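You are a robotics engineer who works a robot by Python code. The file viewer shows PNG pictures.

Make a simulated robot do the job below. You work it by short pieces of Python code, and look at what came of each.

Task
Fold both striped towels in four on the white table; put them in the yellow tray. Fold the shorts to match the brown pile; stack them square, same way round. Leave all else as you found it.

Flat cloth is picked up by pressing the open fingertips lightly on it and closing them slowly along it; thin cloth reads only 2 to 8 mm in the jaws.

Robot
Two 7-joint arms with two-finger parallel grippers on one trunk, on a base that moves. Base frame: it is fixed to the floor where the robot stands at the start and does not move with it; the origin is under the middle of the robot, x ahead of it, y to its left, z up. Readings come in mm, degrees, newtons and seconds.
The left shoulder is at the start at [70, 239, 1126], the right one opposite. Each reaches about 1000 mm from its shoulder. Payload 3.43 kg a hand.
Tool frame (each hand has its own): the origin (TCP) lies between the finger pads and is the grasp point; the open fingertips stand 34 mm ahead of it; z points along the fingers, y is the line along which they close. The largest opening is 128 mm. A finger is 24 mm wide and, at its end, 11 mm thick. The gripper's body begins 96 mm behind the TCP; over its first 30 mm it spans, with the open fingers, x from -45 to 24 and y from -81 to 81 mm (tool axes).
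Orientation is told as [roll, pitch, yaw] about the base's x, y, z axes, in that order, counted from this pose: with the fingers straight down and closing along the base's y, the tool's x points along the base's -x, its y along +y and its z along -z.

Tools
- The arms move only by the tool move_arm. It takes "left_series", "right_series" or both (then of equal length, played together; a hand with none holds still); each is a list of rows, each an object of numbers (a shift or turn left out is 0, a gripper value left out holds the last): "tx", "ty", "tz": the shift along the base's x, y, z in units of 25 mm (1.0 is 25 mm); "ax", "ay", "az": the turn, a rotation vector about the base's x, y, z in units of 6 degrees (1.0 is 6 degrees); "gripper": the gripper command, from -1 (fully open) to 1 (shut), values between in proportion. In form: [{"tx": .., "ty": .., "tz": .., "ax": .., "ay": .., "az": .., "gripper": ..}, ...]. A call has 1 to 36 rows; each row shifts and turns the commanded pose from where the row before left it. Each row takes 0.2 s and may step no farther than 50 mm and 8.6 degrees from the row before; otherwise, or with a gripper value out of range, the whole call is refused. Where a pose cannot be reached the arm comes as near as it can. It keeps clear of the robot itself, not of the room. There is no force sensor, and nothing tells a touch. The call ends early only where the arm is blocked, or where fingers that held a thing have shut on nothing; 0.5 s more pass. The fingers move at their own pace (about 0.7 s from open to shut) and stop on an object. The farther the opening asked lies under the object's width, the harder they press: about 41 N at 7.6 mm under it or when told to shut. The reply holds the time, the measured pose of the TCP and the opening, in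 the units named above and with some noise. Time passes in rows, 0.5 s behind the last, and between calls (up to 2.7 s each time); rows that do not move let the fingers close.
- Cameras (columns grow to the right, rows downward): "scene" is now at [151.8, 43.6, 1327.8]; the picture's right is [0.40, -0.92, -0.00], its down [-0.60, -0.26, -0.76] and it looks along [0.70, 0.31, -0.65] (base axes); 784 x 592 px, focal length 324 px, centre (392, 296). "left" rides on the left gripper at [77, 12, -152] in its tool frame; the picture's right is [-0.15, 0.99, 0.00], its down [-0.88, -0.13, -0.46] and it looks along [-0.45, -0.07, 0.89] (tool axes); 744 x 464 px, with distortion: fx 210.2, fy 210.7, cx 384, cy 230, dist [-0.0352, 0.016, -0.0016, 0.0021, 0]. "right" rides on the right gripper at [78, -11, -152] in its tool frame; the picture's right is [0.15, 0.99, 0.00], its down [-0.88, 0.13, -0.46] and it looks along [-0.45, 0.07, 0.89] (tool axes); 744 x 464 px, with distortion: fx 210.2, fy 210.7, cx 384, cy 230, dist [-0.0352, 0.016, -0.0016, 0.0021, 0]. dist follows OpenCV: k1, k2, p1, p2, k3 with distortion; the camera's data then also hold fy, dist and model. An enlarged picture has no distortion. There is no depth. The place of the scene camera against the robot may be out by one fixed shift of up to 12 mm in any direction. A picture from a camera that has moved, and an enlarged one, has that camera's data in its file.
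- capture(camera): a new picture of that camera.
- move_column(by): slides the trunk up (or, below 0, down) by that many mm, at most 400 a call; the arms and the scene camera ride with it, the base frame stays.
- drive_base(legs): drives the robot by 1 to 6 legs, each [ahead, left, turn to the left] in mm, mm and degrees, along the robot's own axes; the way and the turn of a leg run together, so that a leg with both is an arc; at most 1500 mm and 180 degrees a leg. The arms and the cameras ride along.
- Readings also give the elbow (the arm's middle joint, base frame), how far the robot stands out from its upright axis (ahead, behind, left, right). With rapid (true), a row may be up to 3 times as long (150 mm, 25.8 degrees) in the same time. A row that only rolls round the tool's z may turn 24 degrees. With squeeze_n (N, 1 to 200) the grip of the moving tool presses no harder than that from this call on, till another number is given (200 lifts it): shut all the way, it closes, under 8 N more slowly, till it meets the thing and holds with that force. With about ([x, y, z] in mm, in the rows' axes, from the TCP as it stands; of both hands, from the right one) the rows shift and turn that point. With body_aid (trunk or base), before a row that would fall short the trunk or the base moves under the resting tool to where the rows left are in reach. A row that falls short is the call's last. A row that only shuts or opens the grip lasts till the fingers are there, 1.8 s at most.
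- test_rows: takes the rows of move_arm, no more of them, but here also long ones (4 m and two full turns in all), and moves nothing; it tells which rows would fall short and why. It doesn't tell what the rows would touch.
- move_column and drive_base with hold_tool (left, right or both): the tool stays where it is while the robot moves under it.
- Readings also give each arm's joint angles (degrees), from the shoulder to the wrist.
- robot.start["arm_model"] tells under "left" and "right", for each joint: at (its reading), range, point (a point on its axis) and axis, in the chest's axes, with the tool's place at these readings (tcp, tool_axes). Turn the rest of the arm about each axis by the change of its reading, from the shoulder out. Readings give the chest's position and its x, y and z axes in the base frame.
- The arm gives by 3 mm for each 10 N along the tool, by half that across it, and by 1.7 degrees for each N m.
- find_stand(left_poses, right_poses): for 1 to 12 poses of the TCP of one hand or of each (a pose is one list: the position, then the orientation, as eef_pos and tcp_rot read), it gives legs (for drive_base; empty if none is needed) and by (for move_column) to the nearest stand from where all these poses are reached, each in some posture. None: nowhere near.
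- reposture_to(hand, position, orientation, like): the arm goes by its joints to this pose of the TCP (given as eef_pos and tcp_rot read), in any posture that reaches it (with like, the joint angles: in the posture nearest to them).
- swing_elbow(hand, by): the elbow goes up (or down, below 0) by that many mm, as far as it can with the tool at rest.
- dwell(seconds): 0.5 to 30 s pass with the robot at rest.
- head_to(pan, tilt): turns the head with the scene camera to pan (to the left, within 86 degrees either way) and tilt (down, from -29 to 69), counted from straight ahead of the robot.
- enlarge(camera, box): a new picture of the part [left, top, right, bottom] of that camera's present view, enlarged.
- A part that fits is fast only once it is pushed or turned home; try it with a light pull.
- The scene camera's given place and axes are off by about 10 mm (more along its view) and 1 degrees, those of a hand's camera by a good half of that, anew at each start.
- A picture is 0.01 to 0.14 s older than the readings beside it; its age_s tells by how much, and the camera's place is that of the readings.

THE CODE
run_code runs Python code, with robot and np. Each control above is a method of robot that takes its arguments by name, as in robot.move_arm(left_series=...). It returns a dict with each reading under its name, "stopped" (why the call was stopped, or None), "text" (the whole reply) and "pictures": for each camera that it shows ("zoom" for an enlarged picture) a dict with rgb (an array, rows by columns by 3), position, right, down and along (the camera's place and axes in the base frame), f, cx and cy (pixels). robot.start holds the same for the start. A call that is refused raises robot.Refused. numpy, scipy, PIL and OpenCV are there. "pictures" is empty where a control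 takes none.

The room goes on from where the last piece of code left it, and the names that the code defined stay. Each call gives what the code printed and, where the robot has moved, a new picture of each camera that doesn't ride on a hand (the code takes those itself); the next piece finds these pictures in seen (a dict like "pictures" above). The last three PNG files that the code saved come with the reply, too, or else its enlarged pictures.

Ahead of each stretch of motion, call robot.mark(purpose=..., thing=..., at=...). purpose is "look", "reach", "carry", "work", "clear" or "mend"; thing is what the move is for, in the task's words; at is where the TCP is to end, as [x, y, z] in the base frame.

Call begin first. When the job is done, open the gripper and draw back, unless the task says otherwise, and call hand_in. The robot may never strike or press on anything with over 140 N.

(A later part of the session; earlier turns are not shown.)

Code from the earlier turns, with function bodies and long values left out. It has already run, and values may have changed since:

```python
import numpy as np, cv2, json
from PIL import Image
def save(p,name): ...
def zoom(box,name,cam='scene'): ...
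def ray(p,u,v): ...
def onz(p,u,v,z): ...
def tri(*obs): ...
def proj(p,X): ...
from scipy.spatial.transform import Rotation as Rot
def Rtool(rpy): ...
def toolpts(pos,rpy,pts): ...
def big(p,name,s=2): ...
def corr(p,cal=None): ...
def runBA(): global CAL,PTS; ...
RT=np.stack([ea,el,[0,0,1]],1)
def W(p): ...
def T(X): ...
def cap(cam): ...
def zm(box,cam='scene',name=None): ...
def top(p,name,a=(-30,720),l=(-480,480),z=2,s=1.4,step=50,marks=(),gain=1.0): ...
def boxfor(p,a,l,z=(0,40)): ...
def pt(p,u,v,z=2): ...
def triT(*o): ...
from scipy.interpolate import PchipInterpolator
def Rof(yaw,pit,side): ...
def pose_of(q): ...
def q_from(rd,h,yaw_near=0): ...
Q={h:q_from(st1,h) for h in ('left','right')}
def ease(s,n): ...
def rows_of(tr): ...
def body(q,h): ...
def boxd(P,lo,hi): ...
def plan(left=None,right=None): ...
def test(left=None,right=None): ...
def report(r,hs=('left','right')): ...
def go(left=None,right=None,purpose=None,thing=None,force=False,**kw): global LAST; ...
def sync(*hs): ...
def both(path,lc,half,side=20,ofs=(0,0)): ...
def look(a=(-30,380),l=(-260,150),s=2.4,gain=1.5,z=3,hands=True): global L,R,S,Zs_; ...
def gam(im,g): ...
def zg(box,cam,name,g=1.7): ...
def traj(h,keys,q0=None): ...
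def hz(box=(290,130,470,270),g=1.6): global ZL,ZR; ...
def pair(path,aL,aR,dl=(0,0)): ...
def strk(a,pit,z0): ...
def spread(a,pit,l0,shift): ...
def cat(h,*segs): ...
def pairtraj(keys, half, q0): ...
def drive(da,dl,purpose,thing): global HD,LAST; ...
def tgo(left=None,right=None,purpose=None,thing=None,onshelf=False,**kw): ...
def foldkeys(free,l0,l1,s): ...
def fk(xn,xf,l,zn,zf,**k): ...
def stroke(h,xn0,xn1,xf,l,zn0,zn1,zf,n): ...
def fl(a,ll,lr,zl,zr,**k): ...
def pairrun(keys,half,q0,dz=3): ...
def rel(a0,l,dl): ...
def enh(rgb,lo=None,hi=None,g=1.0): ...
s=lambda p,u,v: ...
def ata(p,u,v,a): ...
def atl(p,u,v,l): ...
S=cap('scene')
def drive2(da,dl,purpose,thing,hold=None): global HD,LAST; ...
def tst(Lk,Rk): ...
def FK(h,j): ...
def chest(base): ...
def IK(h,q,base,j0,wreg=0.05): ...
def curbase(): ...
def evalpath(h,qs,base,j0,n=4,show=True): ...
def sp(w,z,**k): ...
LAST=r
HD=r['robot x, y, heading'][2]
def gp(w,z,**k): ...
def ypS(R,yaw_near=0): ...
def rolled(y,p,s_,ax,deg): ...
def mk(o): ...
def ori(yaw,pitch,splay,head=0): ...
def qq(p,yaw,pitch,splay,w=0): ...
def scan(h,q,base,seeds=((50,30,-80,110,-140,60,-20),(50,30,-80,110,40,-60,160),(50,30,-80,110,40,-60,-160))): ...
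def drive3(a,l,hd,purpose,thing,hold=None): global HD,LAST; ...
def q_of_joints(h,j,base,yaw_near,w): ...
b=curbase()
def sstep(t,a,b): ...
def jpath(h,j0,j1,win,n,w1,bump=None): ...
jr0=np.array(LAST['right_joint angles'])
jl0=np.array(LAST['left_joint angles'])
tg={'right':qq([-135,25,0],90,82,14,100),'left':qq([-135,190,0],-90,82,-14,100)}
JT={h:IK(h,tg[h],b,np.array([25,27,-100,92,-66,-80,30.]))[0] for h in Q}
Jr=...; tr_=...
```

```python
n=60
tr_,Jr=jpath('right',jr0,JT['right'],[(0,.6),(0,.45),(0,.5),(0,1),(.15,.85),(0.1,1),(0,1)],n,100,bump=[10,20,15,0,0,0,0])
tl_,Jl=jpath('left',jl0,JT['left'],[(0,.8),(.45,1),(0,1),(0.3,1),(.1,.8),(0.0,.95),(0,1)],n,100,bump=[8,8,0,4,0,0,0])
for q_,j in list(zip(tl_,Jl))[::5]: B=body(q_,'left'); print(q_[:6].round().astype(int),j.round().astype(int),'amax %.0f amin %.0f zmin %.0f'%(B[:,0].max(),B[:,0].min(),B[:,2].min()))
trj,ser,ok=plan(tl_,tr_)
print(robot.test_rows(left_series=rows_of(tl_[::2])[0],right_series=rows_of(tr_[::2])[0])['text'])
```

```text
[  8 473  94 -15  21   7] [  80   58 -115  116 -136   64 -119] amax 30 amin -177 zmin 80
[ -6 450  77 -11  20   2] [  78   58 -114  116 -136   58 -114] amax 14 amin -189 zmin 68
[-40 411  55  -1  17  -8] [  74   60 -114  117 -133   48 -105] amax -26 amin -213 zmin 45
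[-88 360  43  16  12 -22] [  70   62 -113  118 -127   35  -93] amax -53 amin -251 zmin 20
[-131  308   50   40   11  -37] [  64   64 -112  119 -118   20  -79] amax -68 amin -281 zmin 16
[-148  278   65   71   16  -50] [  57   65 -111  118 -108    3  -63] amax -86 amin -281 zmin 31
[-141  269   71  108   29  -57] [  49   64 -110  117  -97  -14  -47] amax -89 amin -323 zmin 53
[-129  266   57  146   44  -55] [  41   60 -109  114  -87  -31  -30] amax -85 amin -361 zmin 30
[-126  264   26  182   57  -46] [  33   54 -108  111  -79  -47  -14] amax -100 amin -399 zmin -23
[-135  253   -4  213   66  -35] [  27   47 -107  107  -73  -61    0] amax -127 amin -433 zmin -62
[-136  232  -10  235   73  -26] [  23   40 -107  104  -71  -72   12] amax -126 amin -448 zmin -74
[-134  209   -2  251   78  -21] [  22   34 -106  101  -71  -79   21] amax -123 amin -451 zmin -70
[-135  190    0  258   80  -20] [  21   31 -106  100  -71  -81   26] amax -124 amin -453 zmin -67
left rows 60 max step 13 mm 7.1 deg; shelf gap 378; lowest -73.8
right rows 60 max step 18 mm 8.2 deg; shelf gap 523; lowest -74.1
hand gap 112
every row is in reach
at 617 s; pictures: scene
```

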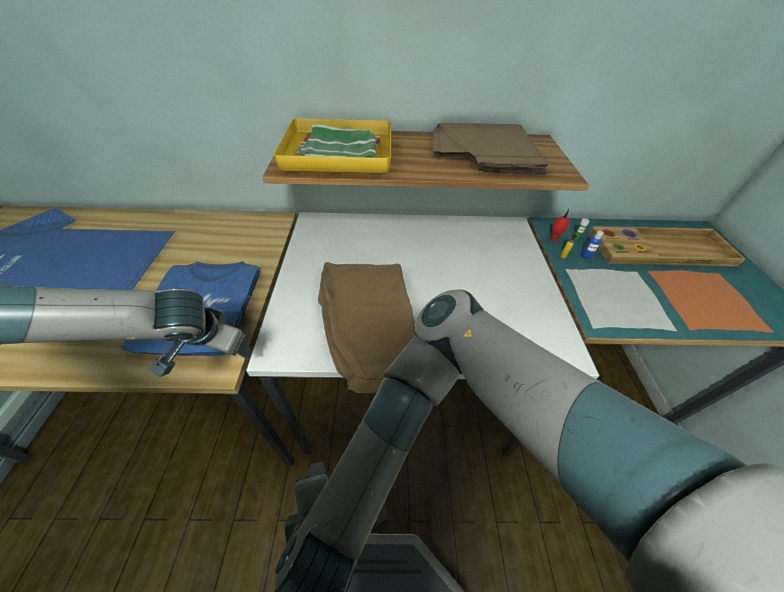

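```python
r=go(tl_,tr_,'reach','waistband of the shorts',force=True)
Q['left'][3]-=360; Q['right'][3]+=360; print(Q)
look(a=(-100,480),l=(-150,400),s=1.8)
```

```text
left rows 60 max step 13 mm 7.1 deg; shelf gap 378; lowest -73.8
right rows 60 max step 18 mm 8.2 deg; shelf gap 523; lowest -74.1
hand gap 112
t 631.6
left cmd [-135.   190.    -0.   257.8   79.8  -20.1  100. ] 
   err [-0.8 -1.1  1.2 -0.1 -0.  -0.3] w 99.4 j [-31.8, -3.4, -10.6, 100.4, -25.2, 13.1, -72.7] elbow [-693.  317.  184.]
right cmd [-135.    25.    -0.  -257.8   79.8   20.1  100. ] 
   err [-2.2 -1.4  0.9  0.1  0.2  0.2] w 99.8 j [-32.4, -7.0, -6.5, 100.3, -43.3, 16.3, -57.1] elbow [-696.  -75.  188.]
{'left': array([-134.99540698,  189.99834216,   -0.00508735, -102.18277425,
         79.75124215,  -20.07854227,  100.        ]), 'right': array([-134.99466284,   25.00055925,   -0.00636868,  102.18165821,
         79.75042497,   20.07454741,  100.        ])}
at 632 s; pictures: scene, z0.png, z1.png, h.png
```

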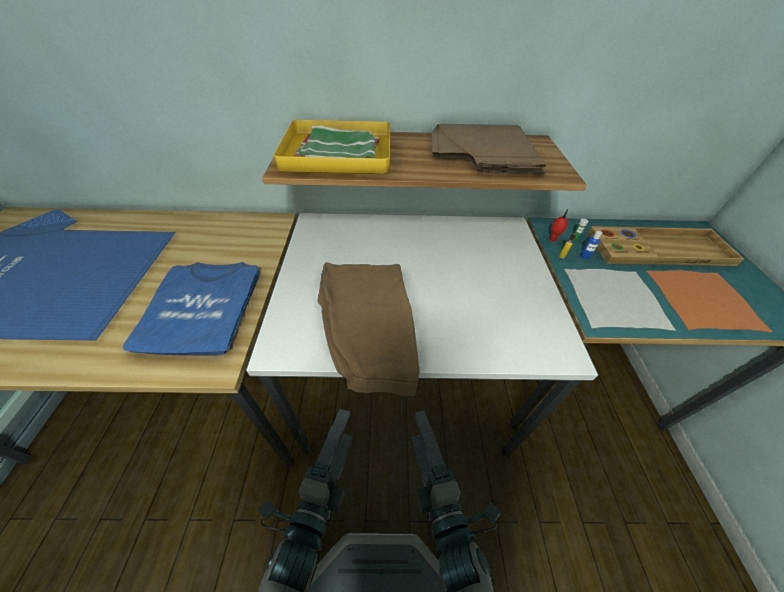

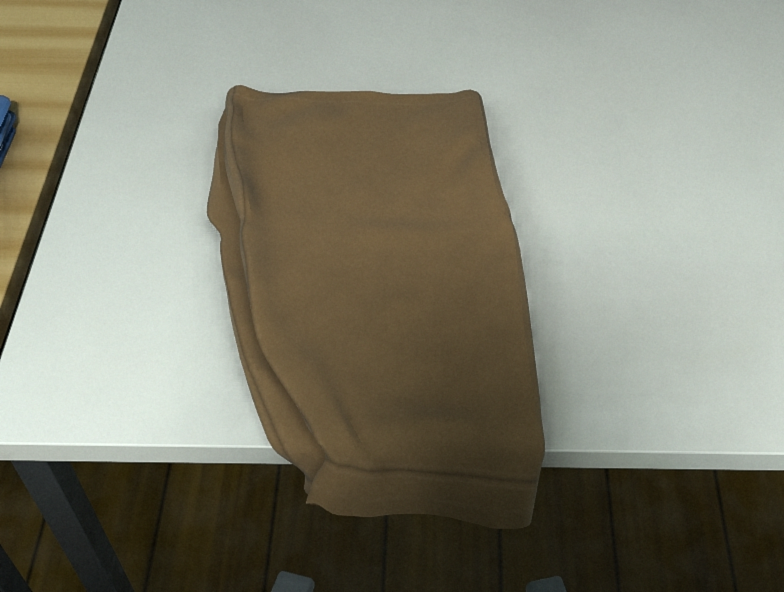

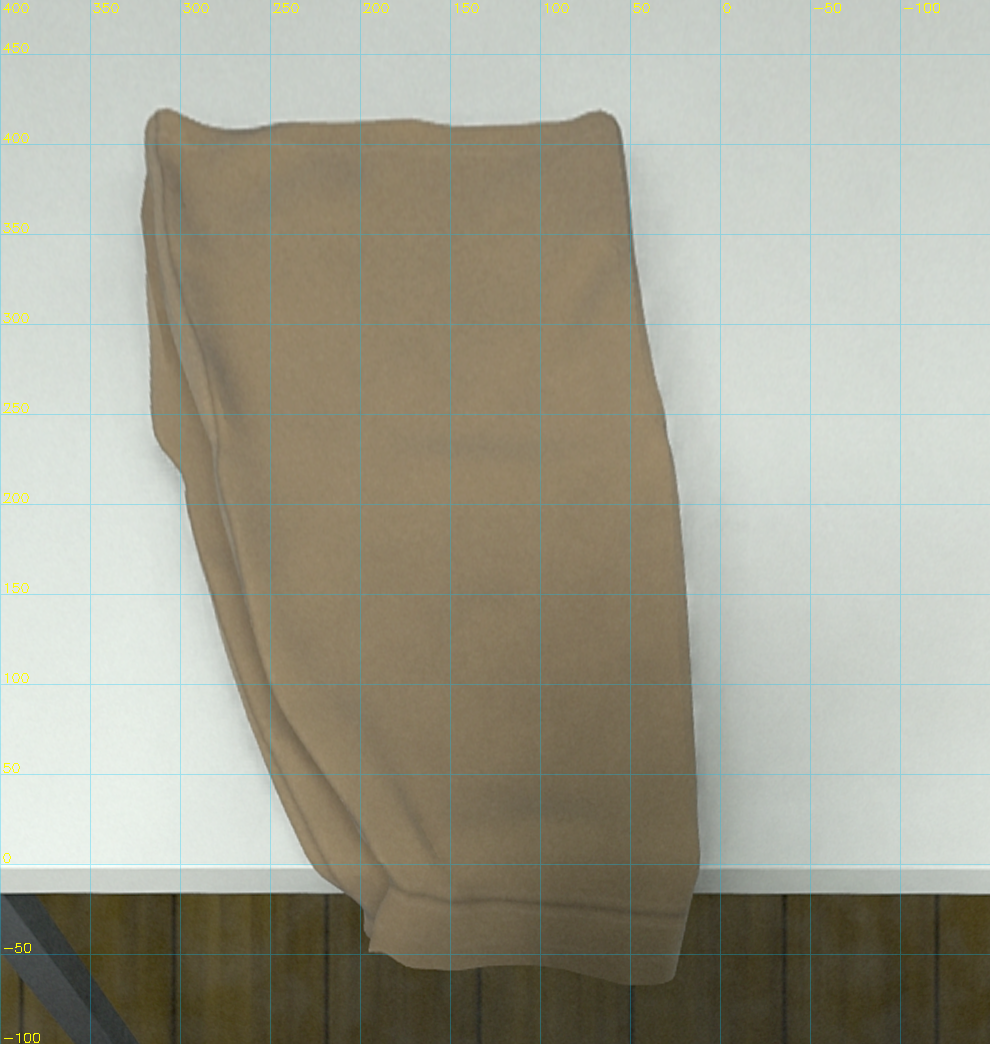

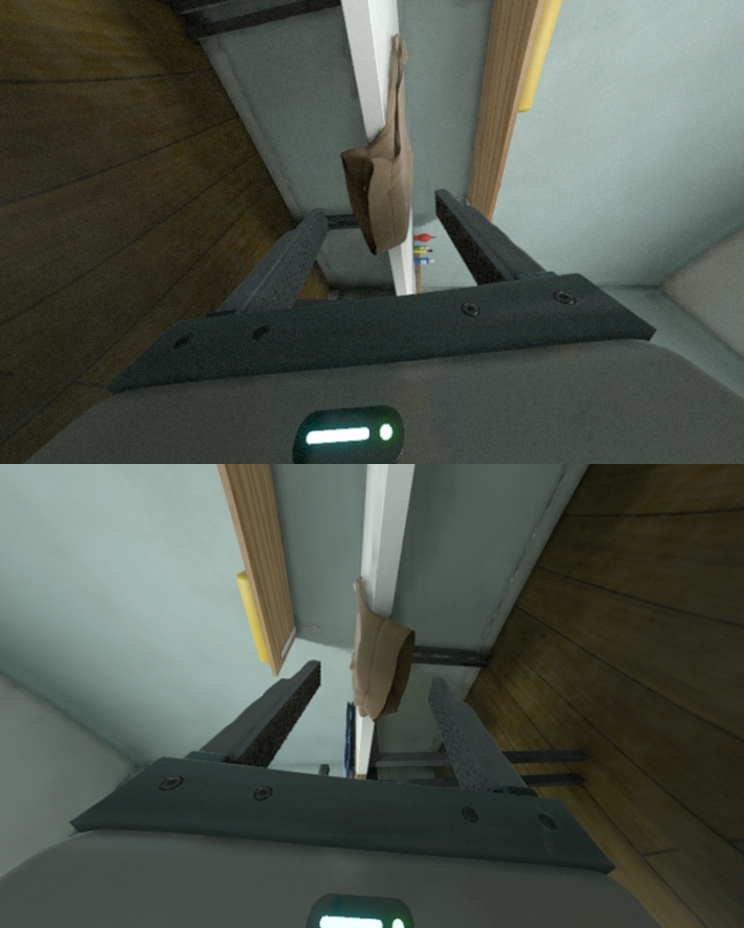

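```python
def zr(box,cam,name,g=1.8):
    p=zm(box,cam); Image.fromarray(gam(p['rgb'],g)).save(name); return p
ZL=zr([280,125,490,265],'left','a.png',2.0)
ZR=zr([280,130,490,270],'right','b.png',2.0)
Z1=zr(boxfor(S,(-70,30),(-10,240),z=(-60,10)),'scene','c.png',1.8)
print(T(ZL['position']),T(ZR['position']))
```

```text
[-289.81227219  301.10302657   33.95665811] [-289.08798974  -94.71208872   23.87186834]
at 632 s; pictures: a.png, b.png, c.png
```

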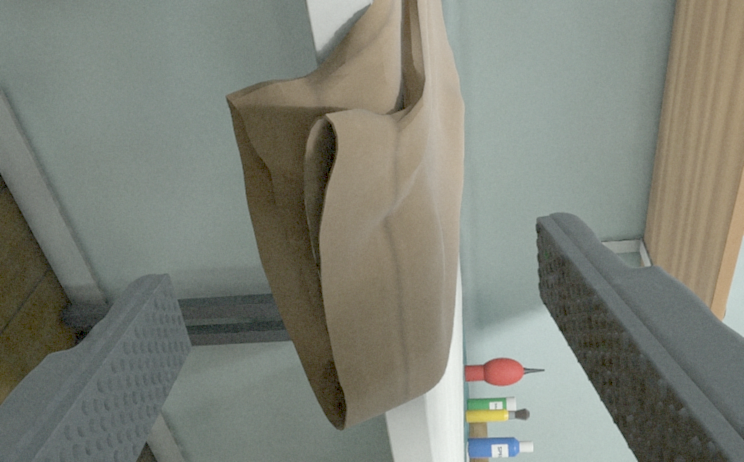

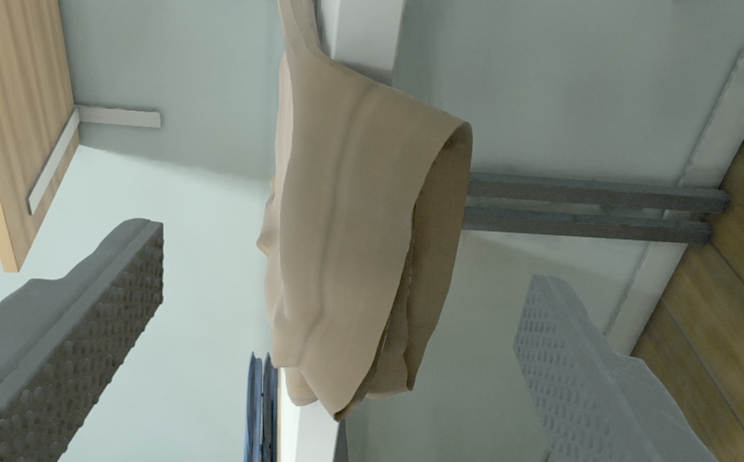

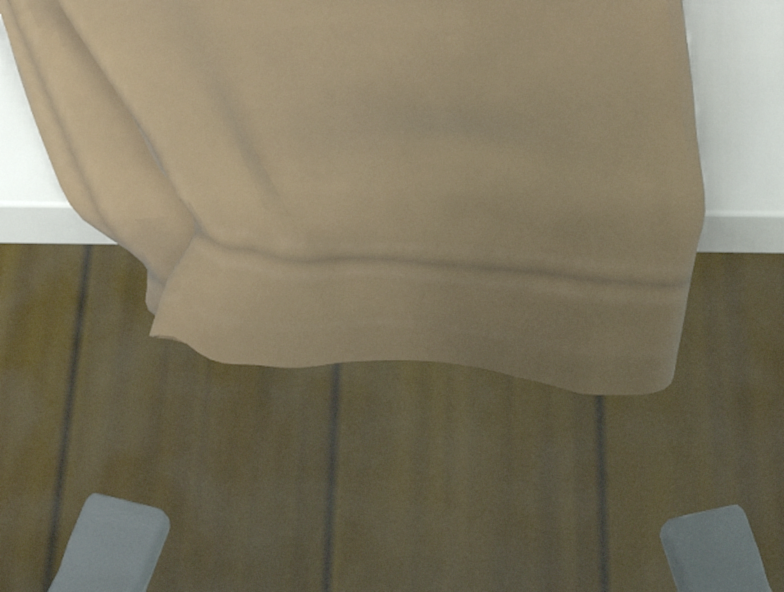

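```python
print('upper left corner',triT((ZL,327,114),(ZR,336,420),(Z1,150,335)))
print('lower left corner',triT((ZL,227,97),(ZR,412,390)))
print('fold corner',triT((ZL,342,428),(ZR,467,122)),triT((ZR,467,122),(Z1,672,380)))
def curve(pA,uvA,pB,uvB):
    # match points of polyline A to polyline B by epipolar error
    B=np.array(uvB,float); tt=np.linspace(0,len(B)-1,200); BB=np.stack([np.interp(tt,np.arange(len(B)),B[:,k]) for k in (0,1)],1)
    for a_ in uvA:
        res=[tri((pA,*a_),(pB,*b_)) for b_ in BB]; i=int(np.argmin([np.max(e) for _,e in res])); print('  ',a_,T(res[i][0]).round(1),np.max(res[i][1]))
print('upper edge'); curve(Z1,[(220,361),(290,367),(390,360),(500,373),(600,394),(650,393)],ZR,[(336,420),(372,365),(395,300),(408,250),(415,200),(435,155),(455,127),(467,122)])
for l_ in (170,140,110): print('lower edge (left cam)',l_,[atl(ZL,*uv,l_) for uv in [(240,160),(250,220),(265,280)]])
for l_ in (40,60,90,120,150): print('lower edge (right cam)',l_,[atl(ZR,*uv,l_) for uv in [(471,150),(464,220),(448,295),(433,335)]])
```

```text
upper left corner (array([-35.6, 197.9, -21.5]), [0.7, 1.4, 0.8])
lower left corner (array([ -8.7, 199.1, -68.9]), [0.6, 0.6])
fold corner (array([-35.1,  16.2, -51.3]), [3.1, 3.1]) (array([-33.5,  18.6, -55.6]), [1.3, 1.3])
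upper edge
   (220, 361) [-45.2 174.2 -22.2] 0.2
   (290, 367) [-42.3 151.1 -31.7] 0.1
   (390, 360) [-36.3 117.7 -38.6] 0.1
   (500, 373) [-39.9  80.1 -39.9] 0.2
   (600, 394) [-48.5  46.2 -36.6] 0.0
   (650, 393) [-45.8  28.7 -41.2] 0.0
lower edge (left cam) 170 [array([ -8., 170., -72.]), array([-62., 170., -55.]), array([-103.,  170.,  -40.])]
lower edge (left cam) 140 [array([ 56., 140., -96.]), array([-10., 140., -75.]), array([-61., 140., -56.])]
lower edge (left cam) 110 [array([ 121.,  110., -121.]), array([ 42., 110., -95.]), array([-18., 110., -73.])]
lower edge (right cam) 40 [array([-11.,  40., -67.]), array([-70.,  40., -52.]), array([-117.,   40.,  -37.]), array([-137.,   40.,  -28.])]
lower edge (right cam) 60 [array([ 30.,  60., -80.]), array([-38.,  60., -63.]), array([-92.,  60., -46.]), array([-115.,   60.,  -36.])]
lower edge (right cam) 90 [array([  92.,   90., -101.]), array([ 11.,  90., -80.]), array([-53.,  90., -59.]), array([-81.,  90., -48.])]
lower edge (right cam) 120 [array([ 154.,  120., -121.]), array([ 59., 120., -96.]), array([-15., 120., -73.]), array([-47., 120., -59.])]
lower edge (right cam) 150 [array([ 216.,  150., -141.]), array([ 108.,  150., -113.]), array([ 23., 150., -86.]), array([-13., 150., -71.])]
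at 632 s; pictures: none, as the robot has not moved
```

```python
OL=ori(-90,90,-14); OR=ori(90,90,14); print(OL,OR)
def fv(a,l,zl,zu,**k): return dict(p=[a,l,(zl+zu)/2],w=zu-zl,**k)
Rk=[(7,fv(-70,42,-80,38,**OR)),(14,fv(29,48,-79,38)),(17,fv(24,48,-65,36)),(20,fv(8,48,-55,33)),(23,fv(-8,48,-41,29)),(25,fv(-16,48,-28,26))]
Lk=[(9,fv(-75,178,-42,32,**OL)),(18,fv(-25,176,-39,28)),(21,fv(-25,176,-26,26)),(25,fv(-30,176,-8,24))]
tst(Lk,Rk)
t_=traj('right',Rk); print(np.c_[t_[:,0],t_[:,2]-t_[:,6]/2,t_[:,2]+t_[:,6]/2].round().T)
```

```text
{'yaw': -103.99999999999999, 'pit': 87.32661536483968, 'side': -21.77297060397009} {'yaw': 103.99999999999999, 'pit': 87.32661536483968, 'side': 21.77297060397009}
left rows 25 max step 7 mm 1.1 deg; shelf gap 483; lowest -90.5
right rows 25 max step 19 mm 1.5 deg; shelf gap 433; lowest -106.0
hand gap 105
True every row is in reach
[[-135. -128. -120. -111. -102.  -92.  -81.  -70.  -56.  -39.  -20.   -2.
    14.   25.   29.   28.   26.   24.   20.   14.    8.    2.   -3.   -8.
   -12.  -16.]
 [ -50.  -56.  -61.  -67.  -71.  -75.  -78.  -80.  -80.  -80.  -80.  -80.
   -79.  -79.  -79.  -75.  -70.  -65.  -62.  -58.  -55.  -51.  -46.  -41.
   -35.  -28.]
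 [  50.   47.   44.   41.   39.   38.   37.   38.   38.   38.   38.   38.
    38.   38.   38.   37.   36.   36.   35.   34.   33.   31.   30.   29.
    27.   26.]]
at 632 s; pictures: scene
```

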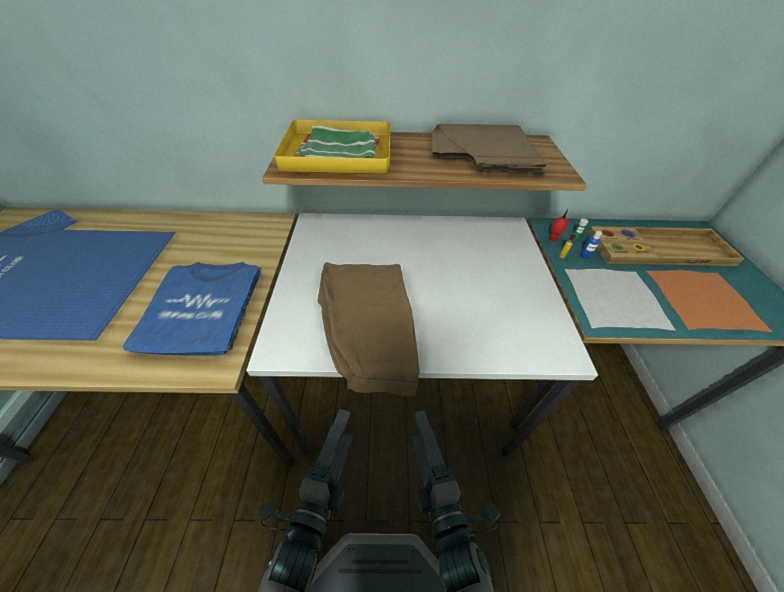

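```python
r=tgo(Lk,Rk,'reach','waistband of the shorts',onshelf=712,main='right')
ZL=zr([260,115,500,275],'left','a.png',2.0)
ZR=zr([260,120,500,280],'right','b.png',2.0)
S=cap('scene'); Z1=zr(boxfor(S,(-90,60),(-30,250),z=(-60,10)),'scene','c.png',1.8)
```

```text
left rows 25 max step 7 mm 1.1 deg; shelf gap 483; lowest -90.5
right rows 25 max step 19 mm 1.5 deg; shelf gap 433; lowest -106.0
hand gap 105
t 638.3
left cmd [ -30.   176.     8.  -104.    87.3  -21.8   32. ] 
   err [-0.5 -1.2  0.6 -0.   0.  -0.4] w 31.8 j [-18.0, -6.9, -7.7, 87.5, -25.8, 20.3, -74.4] elbow [-595.  292.  150.]
right cmd [-16.   48.   -1.  104.   87.3  21.8  54. ] 
   err [-0.7 -1.5  0.4 -0.   0.3  0. ] w 53.9 j [-15.5, -7.7, -7.6, 83.6, -24.4, 21.6, -76.5] elbow [-579.  -70.  148.]
at 638 s; pictures: scene, a.png, b.png, c.png
```

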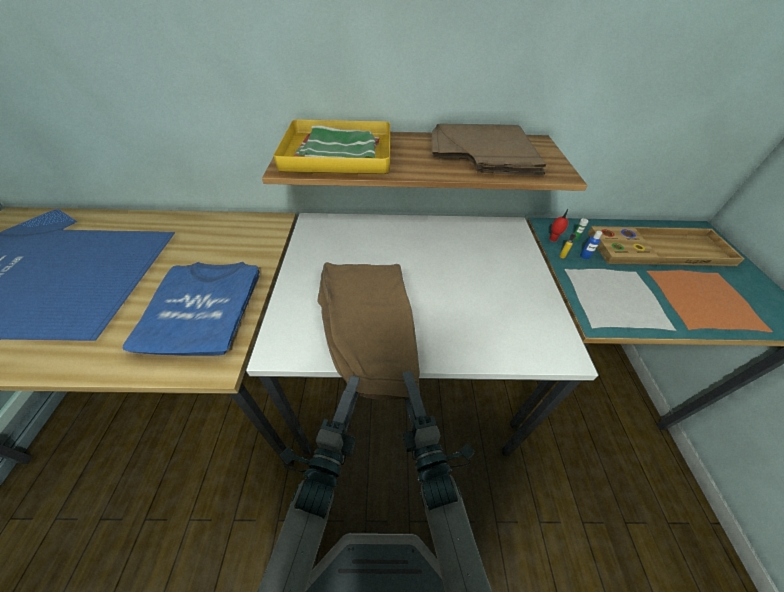

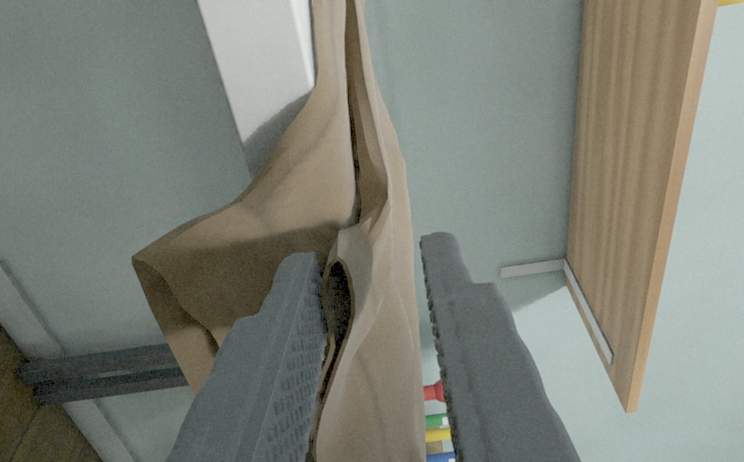

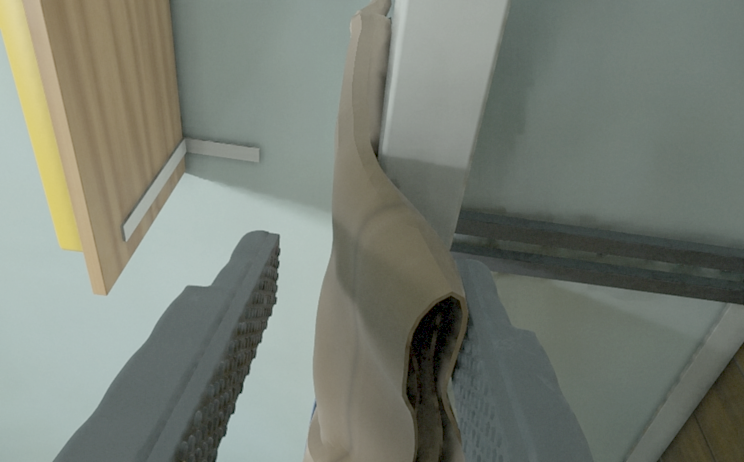

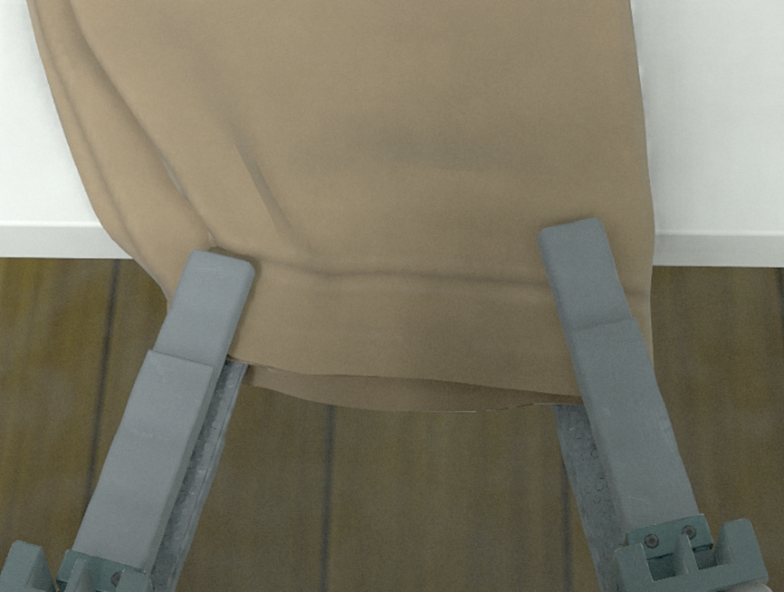

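```python
def shut(a,l,z): return dict(p=[a,l,z],w=0)
Rk=cat('right',[(2,fv(-21,48,-15,22)),(4,fv(-24,48,-4,16)),(5,shut(-25,48,5)),(8,{})])
Lk=cat('left',[(2,fv(-32,176,-2,22)),(4,fv(-34,176,3,18)),(5,shut(-34,176,10)),(8,{})],[(6,dict(p=[-52,175,10]))])
r=tgo(Lk,Rk,'work','waistband of the shorts',onshelf=712,main='left')
print(r['left_width'],r['right_width'])
look(a=(-100,480),l=(-150,400),s=1.8)
ZL=zr([260,75,500,275],'left','a.png',2.0)
```

```text
left rows 14 max step 4 mm 0.0 deg; shelf gap 490; lowest -77.0
right rows 14 max step 4 mm 0.0 deg; shelf gap 477; lowest -86.0
hand gap 104
t 641.5
left cmd [ -52.   175.    10.  -104.    87.3  -21.8    0. ] 
   err [-0.5 -1.2  1.5 -0.   0.3 -0.3] w 3.1 j [-20.8, -6.6, -8.4, 89.7, -23.8, 20.9, -76.6] elbow [-616.  293.  156.]
right cmd [-25.   48.    5.  104.   87.3  21.8   0. ] 
   err [-1.  -0.9  0.  -0.  -0.1  0.1] w 5.2 j [-17.1, -7.4, -8.3, 86.3, -24.7, 20.1, -76.1] elbow [-590.  -72.  150.]
3.1 5.2
at 642 s; pictures: scene, z1.png, h.png, a.png
```

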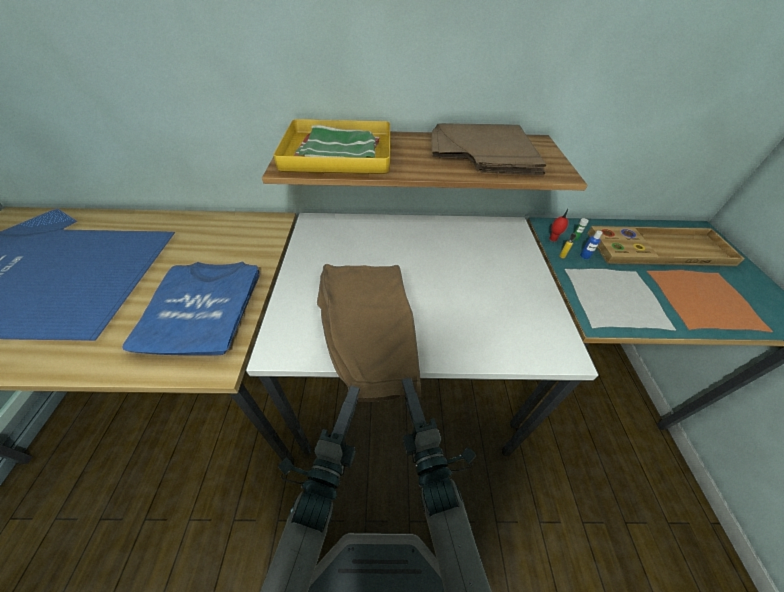

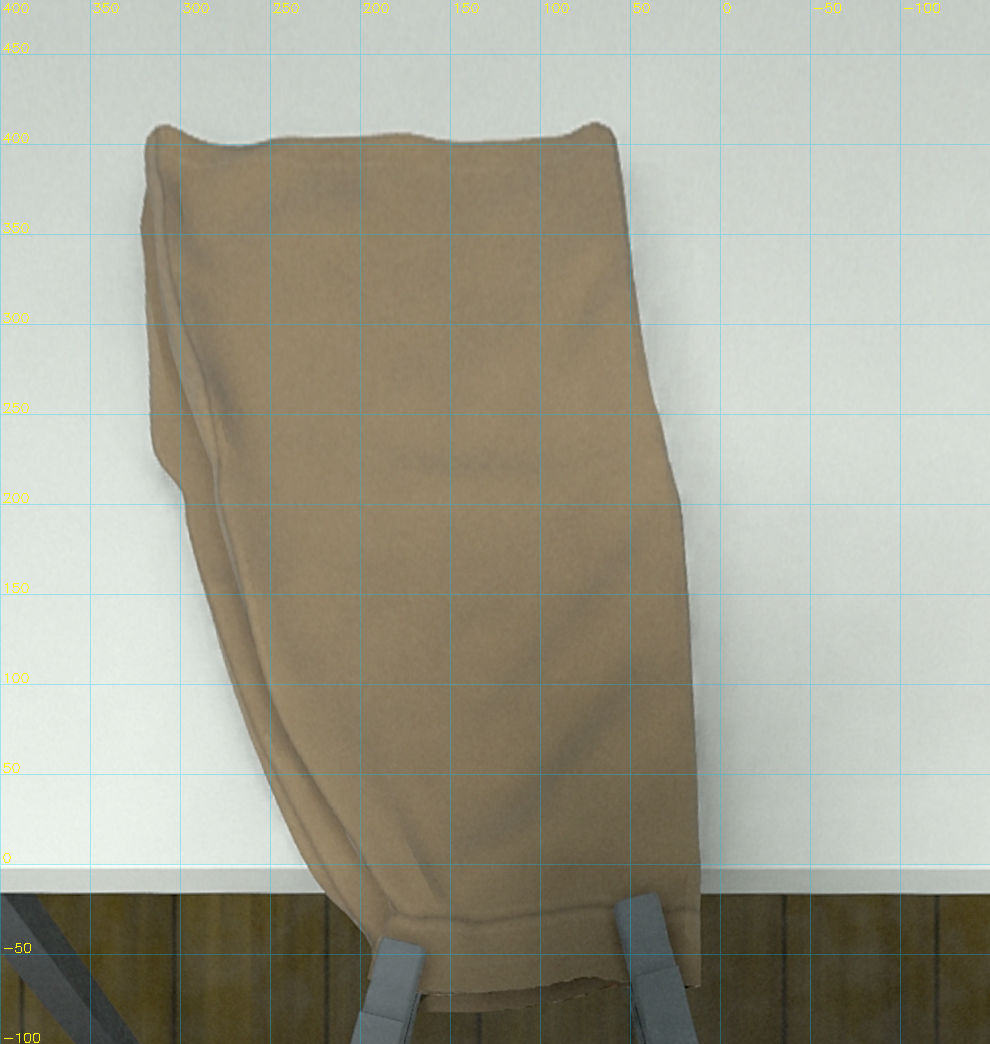

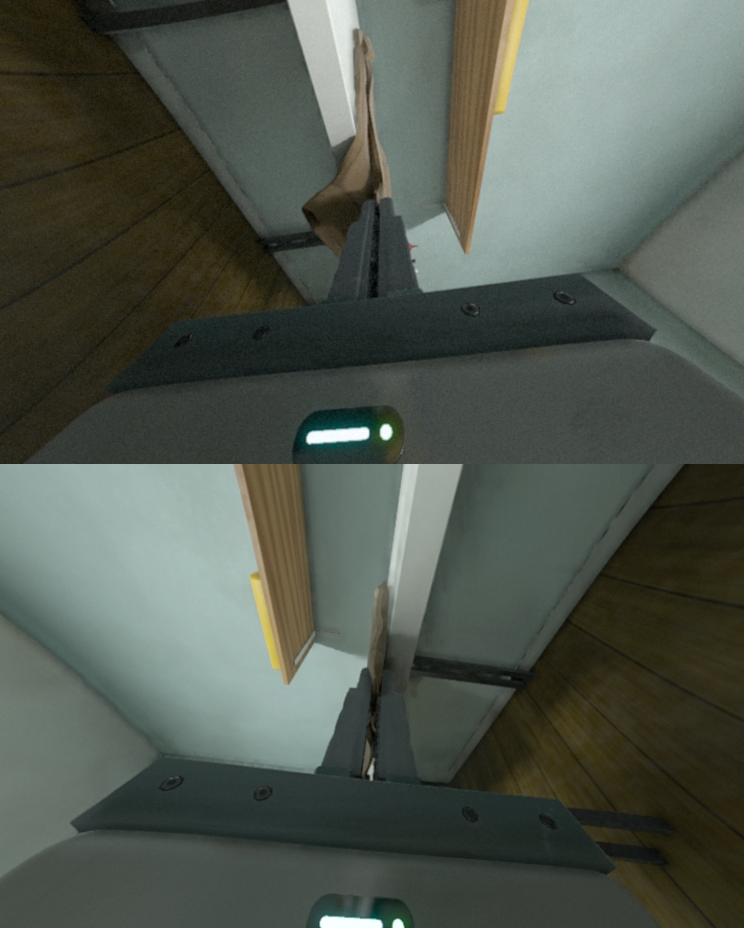

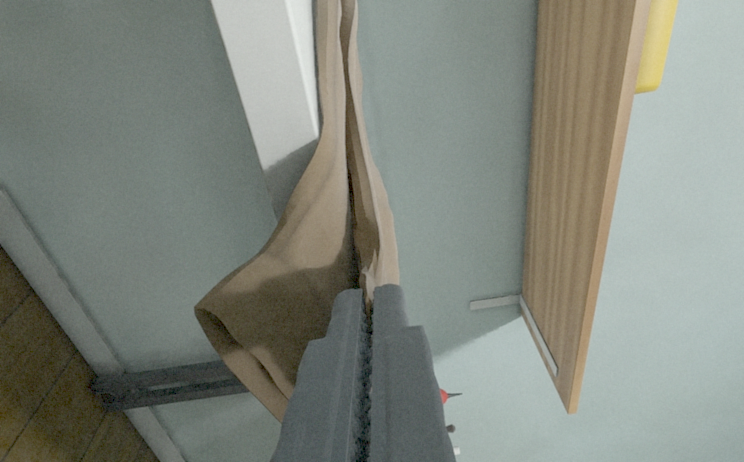

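```python
Z1=zr(boxfor(S,(-100,30),(80,240),z=(-70,10)),'scene','c.png',1.8)
for l_ in (205,198): print(l_,atl(ZL,197,308,l_))
for l_ in (185,170,155,140): print(l_,[atl(ZL,*uv,l_) for uv in [(215,347),(248,390),(280,425)]])
```

```text
205 [-77. 205. -45.]
198 [-66. 198. -51.]
185 [array([-73., 185., -48.]), array([-98., 185., -31.]), array([-115.,  185.,  -19.])]
170 [array([-53., 170., -58.]), array([-82., 170., -39.]), array([-101.,  170.,  -25.])]
155 [array([-32., 155., -68.]), array([-65., 155., -47.]), array([-87., 155., -31.])]
140 [array([-12., 140., -79.]), array([-49., 140., -55.]), array([-73., 140., -37.])]
at 642 s; pictures: c.png
```

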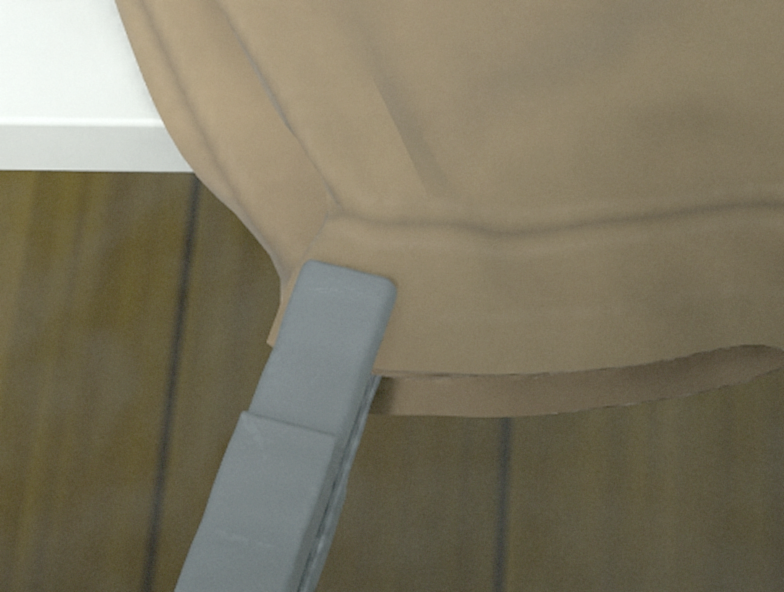

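```python
Lk=[(2,fv(-54,175,-8,22)),(6,fv(-84,178,-32,30)),(9,fv(-80,178,-72,34)),(14,fv(-19,173,-73,36)),(17,fv(-20,173,-56,35)),(20,fv(-30,173,-36,32)),(22,fv(-37,173,-21,28)),(24,fv(-41,173,-10,24))]
r=tgo(Lk,None,'reach','waistband of the shorts',onshelf=712,main='left')
ZL=zr([260,105,500,275],'left','a.png',2.0)
S=cap('scene'); Z1=zr(boxfor(S,(-100,60),(-30,250),z=(-60,10)),'scene','c.png',1.8)
```

```text
left rows 24 max step 18 mm 0.0 deg; shelf gap 474; lowest -104.0
hand gap 101
t 646.7
left cmd [ -41.   173.     7.  -104.    87.3  -21.8   34. ] 
   err [-0.6 -1.7  0.8 -0.2  0.1 -0.3] w 33.9 j [-19.3, -7.1, -8.0, 88.1, -24.6, 20.9, -76.3] elbow [-605.  290.  152.]
at 647 s; pictures: scene, a.png, c.png
```

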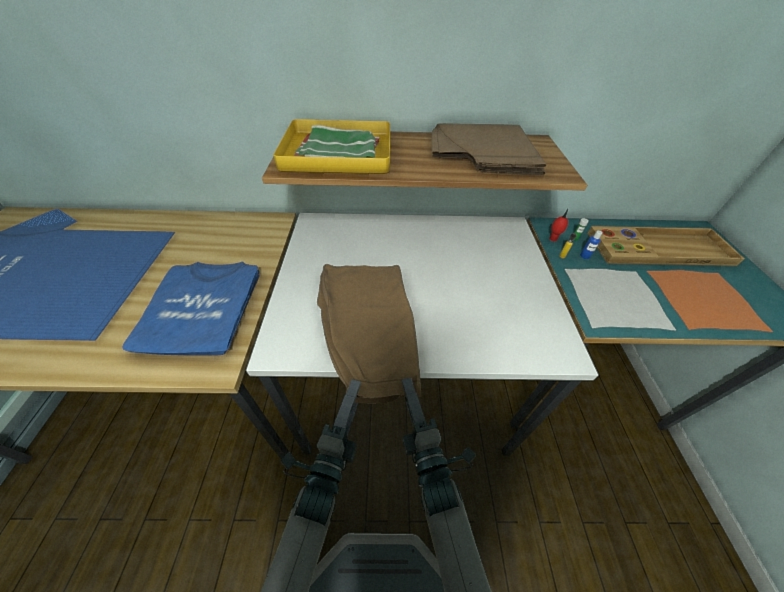

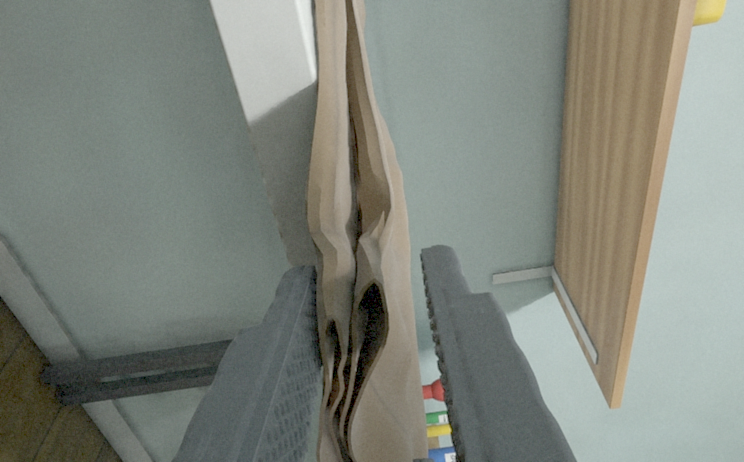

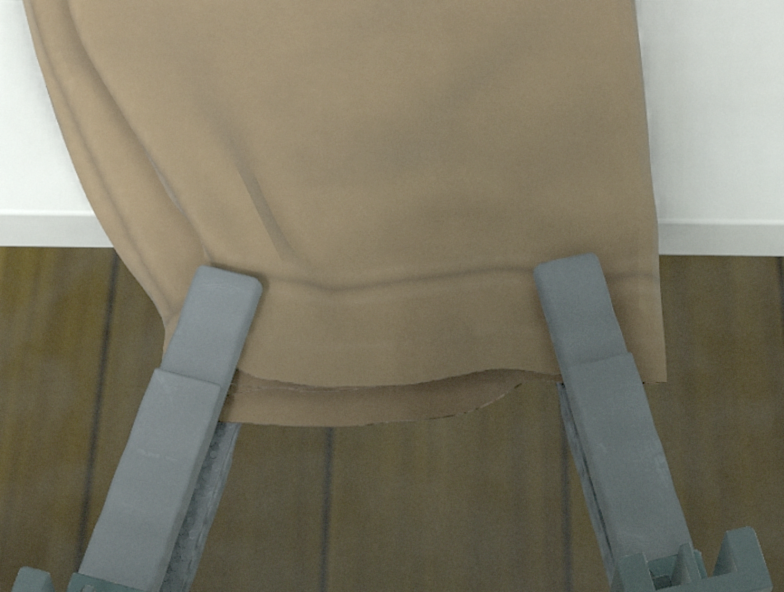

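```python
Lk=[(2,fv(-42,173,-2,16)),(3,shut(-42,173,5)),(6,{})]
r=tgo(Lk,None,'reach','waistband of the shorts',onshelf=712,main='left')
print(r['left_width'],r['right_width'])
look(a=(-120,450),l=(-100,400),s=1.8,z=6,hands=False)
Zp0=zr([420,110,560,190],'scene','a.png',1.5)
top(S,'b.png',a=(-500,700),l=(-900,700),s=0.6,z=-760,step=100,gain=1.8);
```

```text
left rows 6 max step 2 mm 0.0 deg; shelf gap 499; lowest -80.0
hand gap 102
t 648.5
left cmd [ -42.   173.     5.  -104.    87.3  -21.8    0. ] 
   err [-0.7 -1.8  1.3 -0.1  0.  -0.2] w 5.6 j [-19.4, -7.1, -8.0, 88.0, -24.6, 20.9, -76.3] elbow [-605.  290.  152.]
5.6 5.2
at 649 s; pictures: scene, z1.png, a.png, b.png
```

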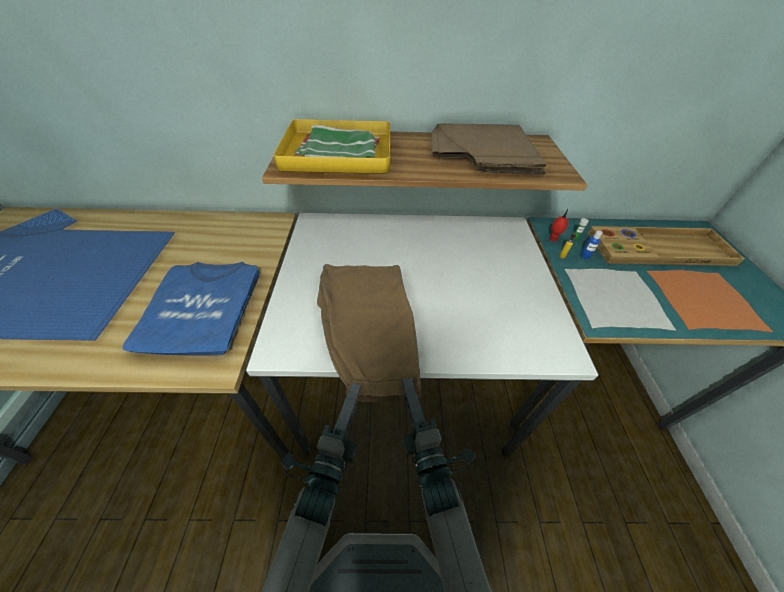

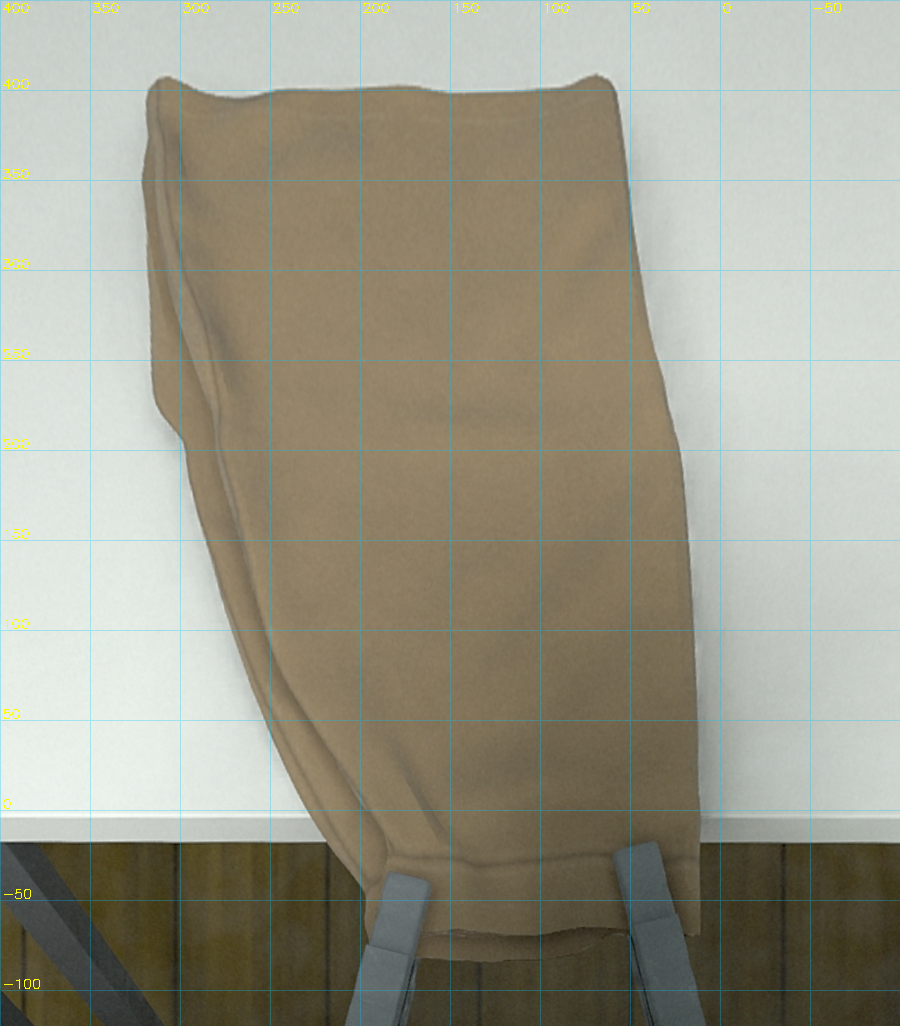

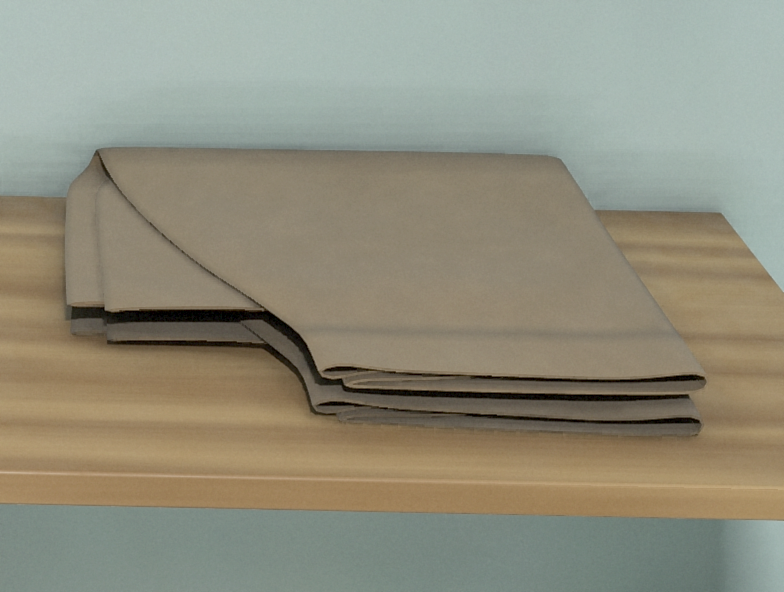

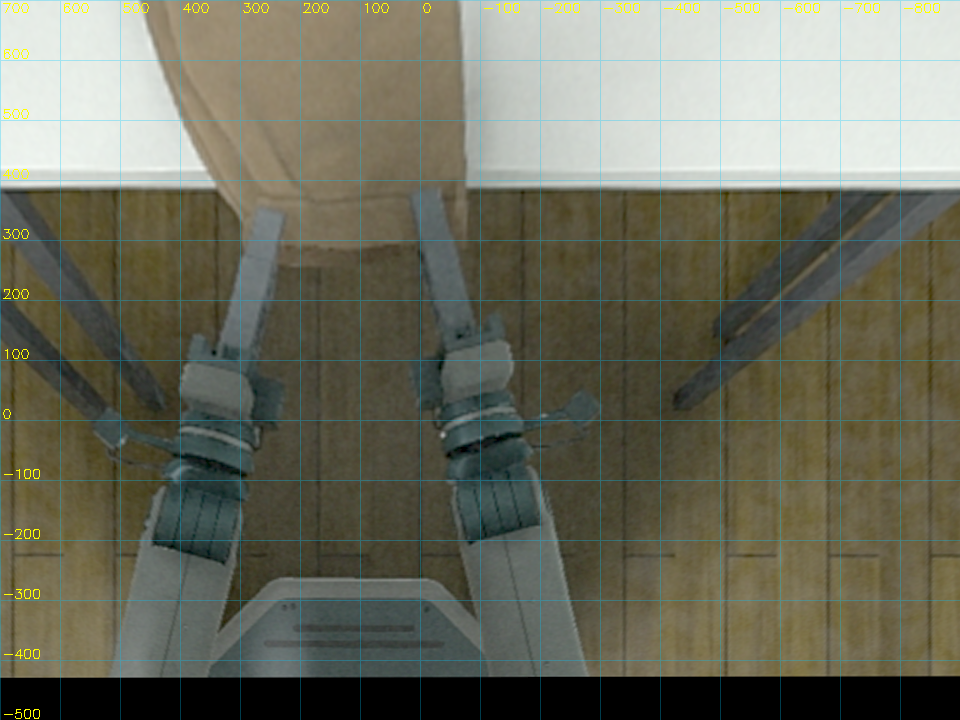

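```python
G0={h:Q[h].copy() for h in Q}; GOFF={h:G0[h][:3]-G0['right'][:3] for h in Q}; GR={h:RT.T@Rof(*G0[h][3:6]) for h in Q}
PS=np.array([*G0['right'][:3],90,0,0,0.])   # a,l,z of right tip, pitch, heading, roll, stagger shift
def pairq(v):
    Rm=Rot.from_euler('z',v[4],degrees=True).as_matrix()@Rot.from_euler('x',v[5],degrees=True).as_matrix()@Rot.from_euler('y',90-v[3],degrees=True).as_matrix()
    Rv=Rot.from_euler('z',v[4],degrees=True).as_matrix()@Rot.from_euler('x',v[5],degrees=True).as_matrix()@Rot.from_euler('y',90-v[3]+v[6],degrees=True).as_matrix()
    out={}
    for h in Q:
        o=ypS(RT@Rm@GR[h],G0[h][3]); out[h]=np.array([*(v[:3]+Rv@GOFF[h]),o['yaw'],o['pit'],o['side'],0])
    return out
def ptraj(keys,v0=None):
    v0=PS if v0 is None else v0
    K=np.array([[0,*v0]]+[list(k) for k in keys],float); n=int(K[-1,0]); tt=np.arange(n+1)
    V=PchipInterpolator(K[:,0],K[:,1:])(n*ease(tt/n,n)) if len(K)>2 else K[0,1:]+np.outer(ease(tt/n,n),K[1,1:]-K[0,1:])
    qs=[pairq(v) for v in V]; tl,tr=np.array([q['left'] for q in qs]),np.array([q['right'] for q in qs])
    for t,h in ((tl,'left'),(tr,'right')): t[:,:6]+=np.outer(np.clip(1-tt/8,0,1),Q[h][:6]-t[0,:6])
    return tl,tr,V
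tl,tr,V=ptraj([(6,-5,48,90,82,0,0,10),(14,70,48,270,70,-1,0,35),(22,140,48,470,68,-1,0,50),(32,170,48,700,68,-1,0,50)])
tst(tl,tr)
# whole way, coarse: lift then the laying poses shifted by the later drive (241) and column (134)
K=[(3,-5,48,90,82,0,0,10),(6,70,48,270,70,-1,0,35),(9,140,48,470,68,-1,0,50),(13,170,48,700,68,-1,0,50),(16,270,48,650,68,-1,0,50),(20,430,48,480,68,-1,0,50),(23,400,48,380,70,0,0,30),(26,330,48,280,72,0,0,10),(29,260,48,232,74,0,0,0),(32,170,48,250,74,0,0,0)]
a_,b_,_=ptraj(K); print(robot.test_rows(left_series=rows_of(a_)[0],right_series=rows_of(b_)[0])['text'])
```

```text
left rows 32 max step 31 mm 2.0 deg; shelf gap 282; lowest -80.0
right rows 32 max step 29 mm 2.0 deg; shelf gap 274; lowest -80.0
hand gap 102
True every row is in reach
every row is in reach
at 649 s; pictures: scene
```

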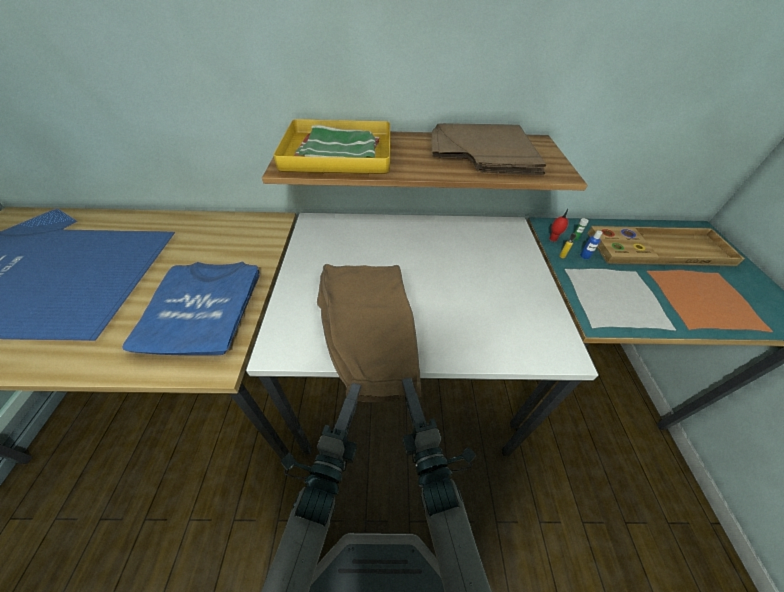

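```python
def prun(keys,purpose,thing,lim=712,**kw):
    global PS
    tl,tr,V=ptraj(keys); r=tgo(tl,tr,purpose,thing,onshelf=lim,main='right',**kw); PS=V[-1].copy(); print('widths',r['left_width'],r['right_width']); return r
r=prun([(6,-5,48,90,82,0,0,10),(14,70,48,270,70,-1,0,35),(22,140,48,470,68,-1,0,50),(32,170,48,700,68,-1,0,50)],'carry','shorts')
S=cap('scene'); L=cap('left'); R=cap('right'); Image.fromarray(gam(np.vstack([L['rgb'],R['rgb']]),1.3)).save('h.png')
```

```text
left rows 32 max step 31 mm 2.0 deg; shelf gap 282; lowest -80.0
right rows 32 max step 29 mm 2.0 deg; shelf gap 274; lowest -80.0
hand gap 102
t 656.2
left cmd [ 166.9  173.1  716.2 -100.5   66.   -19.     0. ] 
   err [-1.  -1.4  0.7 -0.1  0.1 -0.2] w 5.6 j [74.5, -7.2, -9.9, 110.7, 9.7, -115.0, -75.4] elbow [-78. 286. 482.]
right cmd [170.   48.  700.   98.5  66.6  16.7   0. ] 
   err [-1.  -1.1  0.2  0.   0.4  0.1] w 5.2 j [71.7, -10.3, -9.6, 111.7, 3.8, -113.9, -77.9] elbow [-87. -51. 464.]
widths 5.6 5.2
at 656 s; pictures: scene, h.png
```

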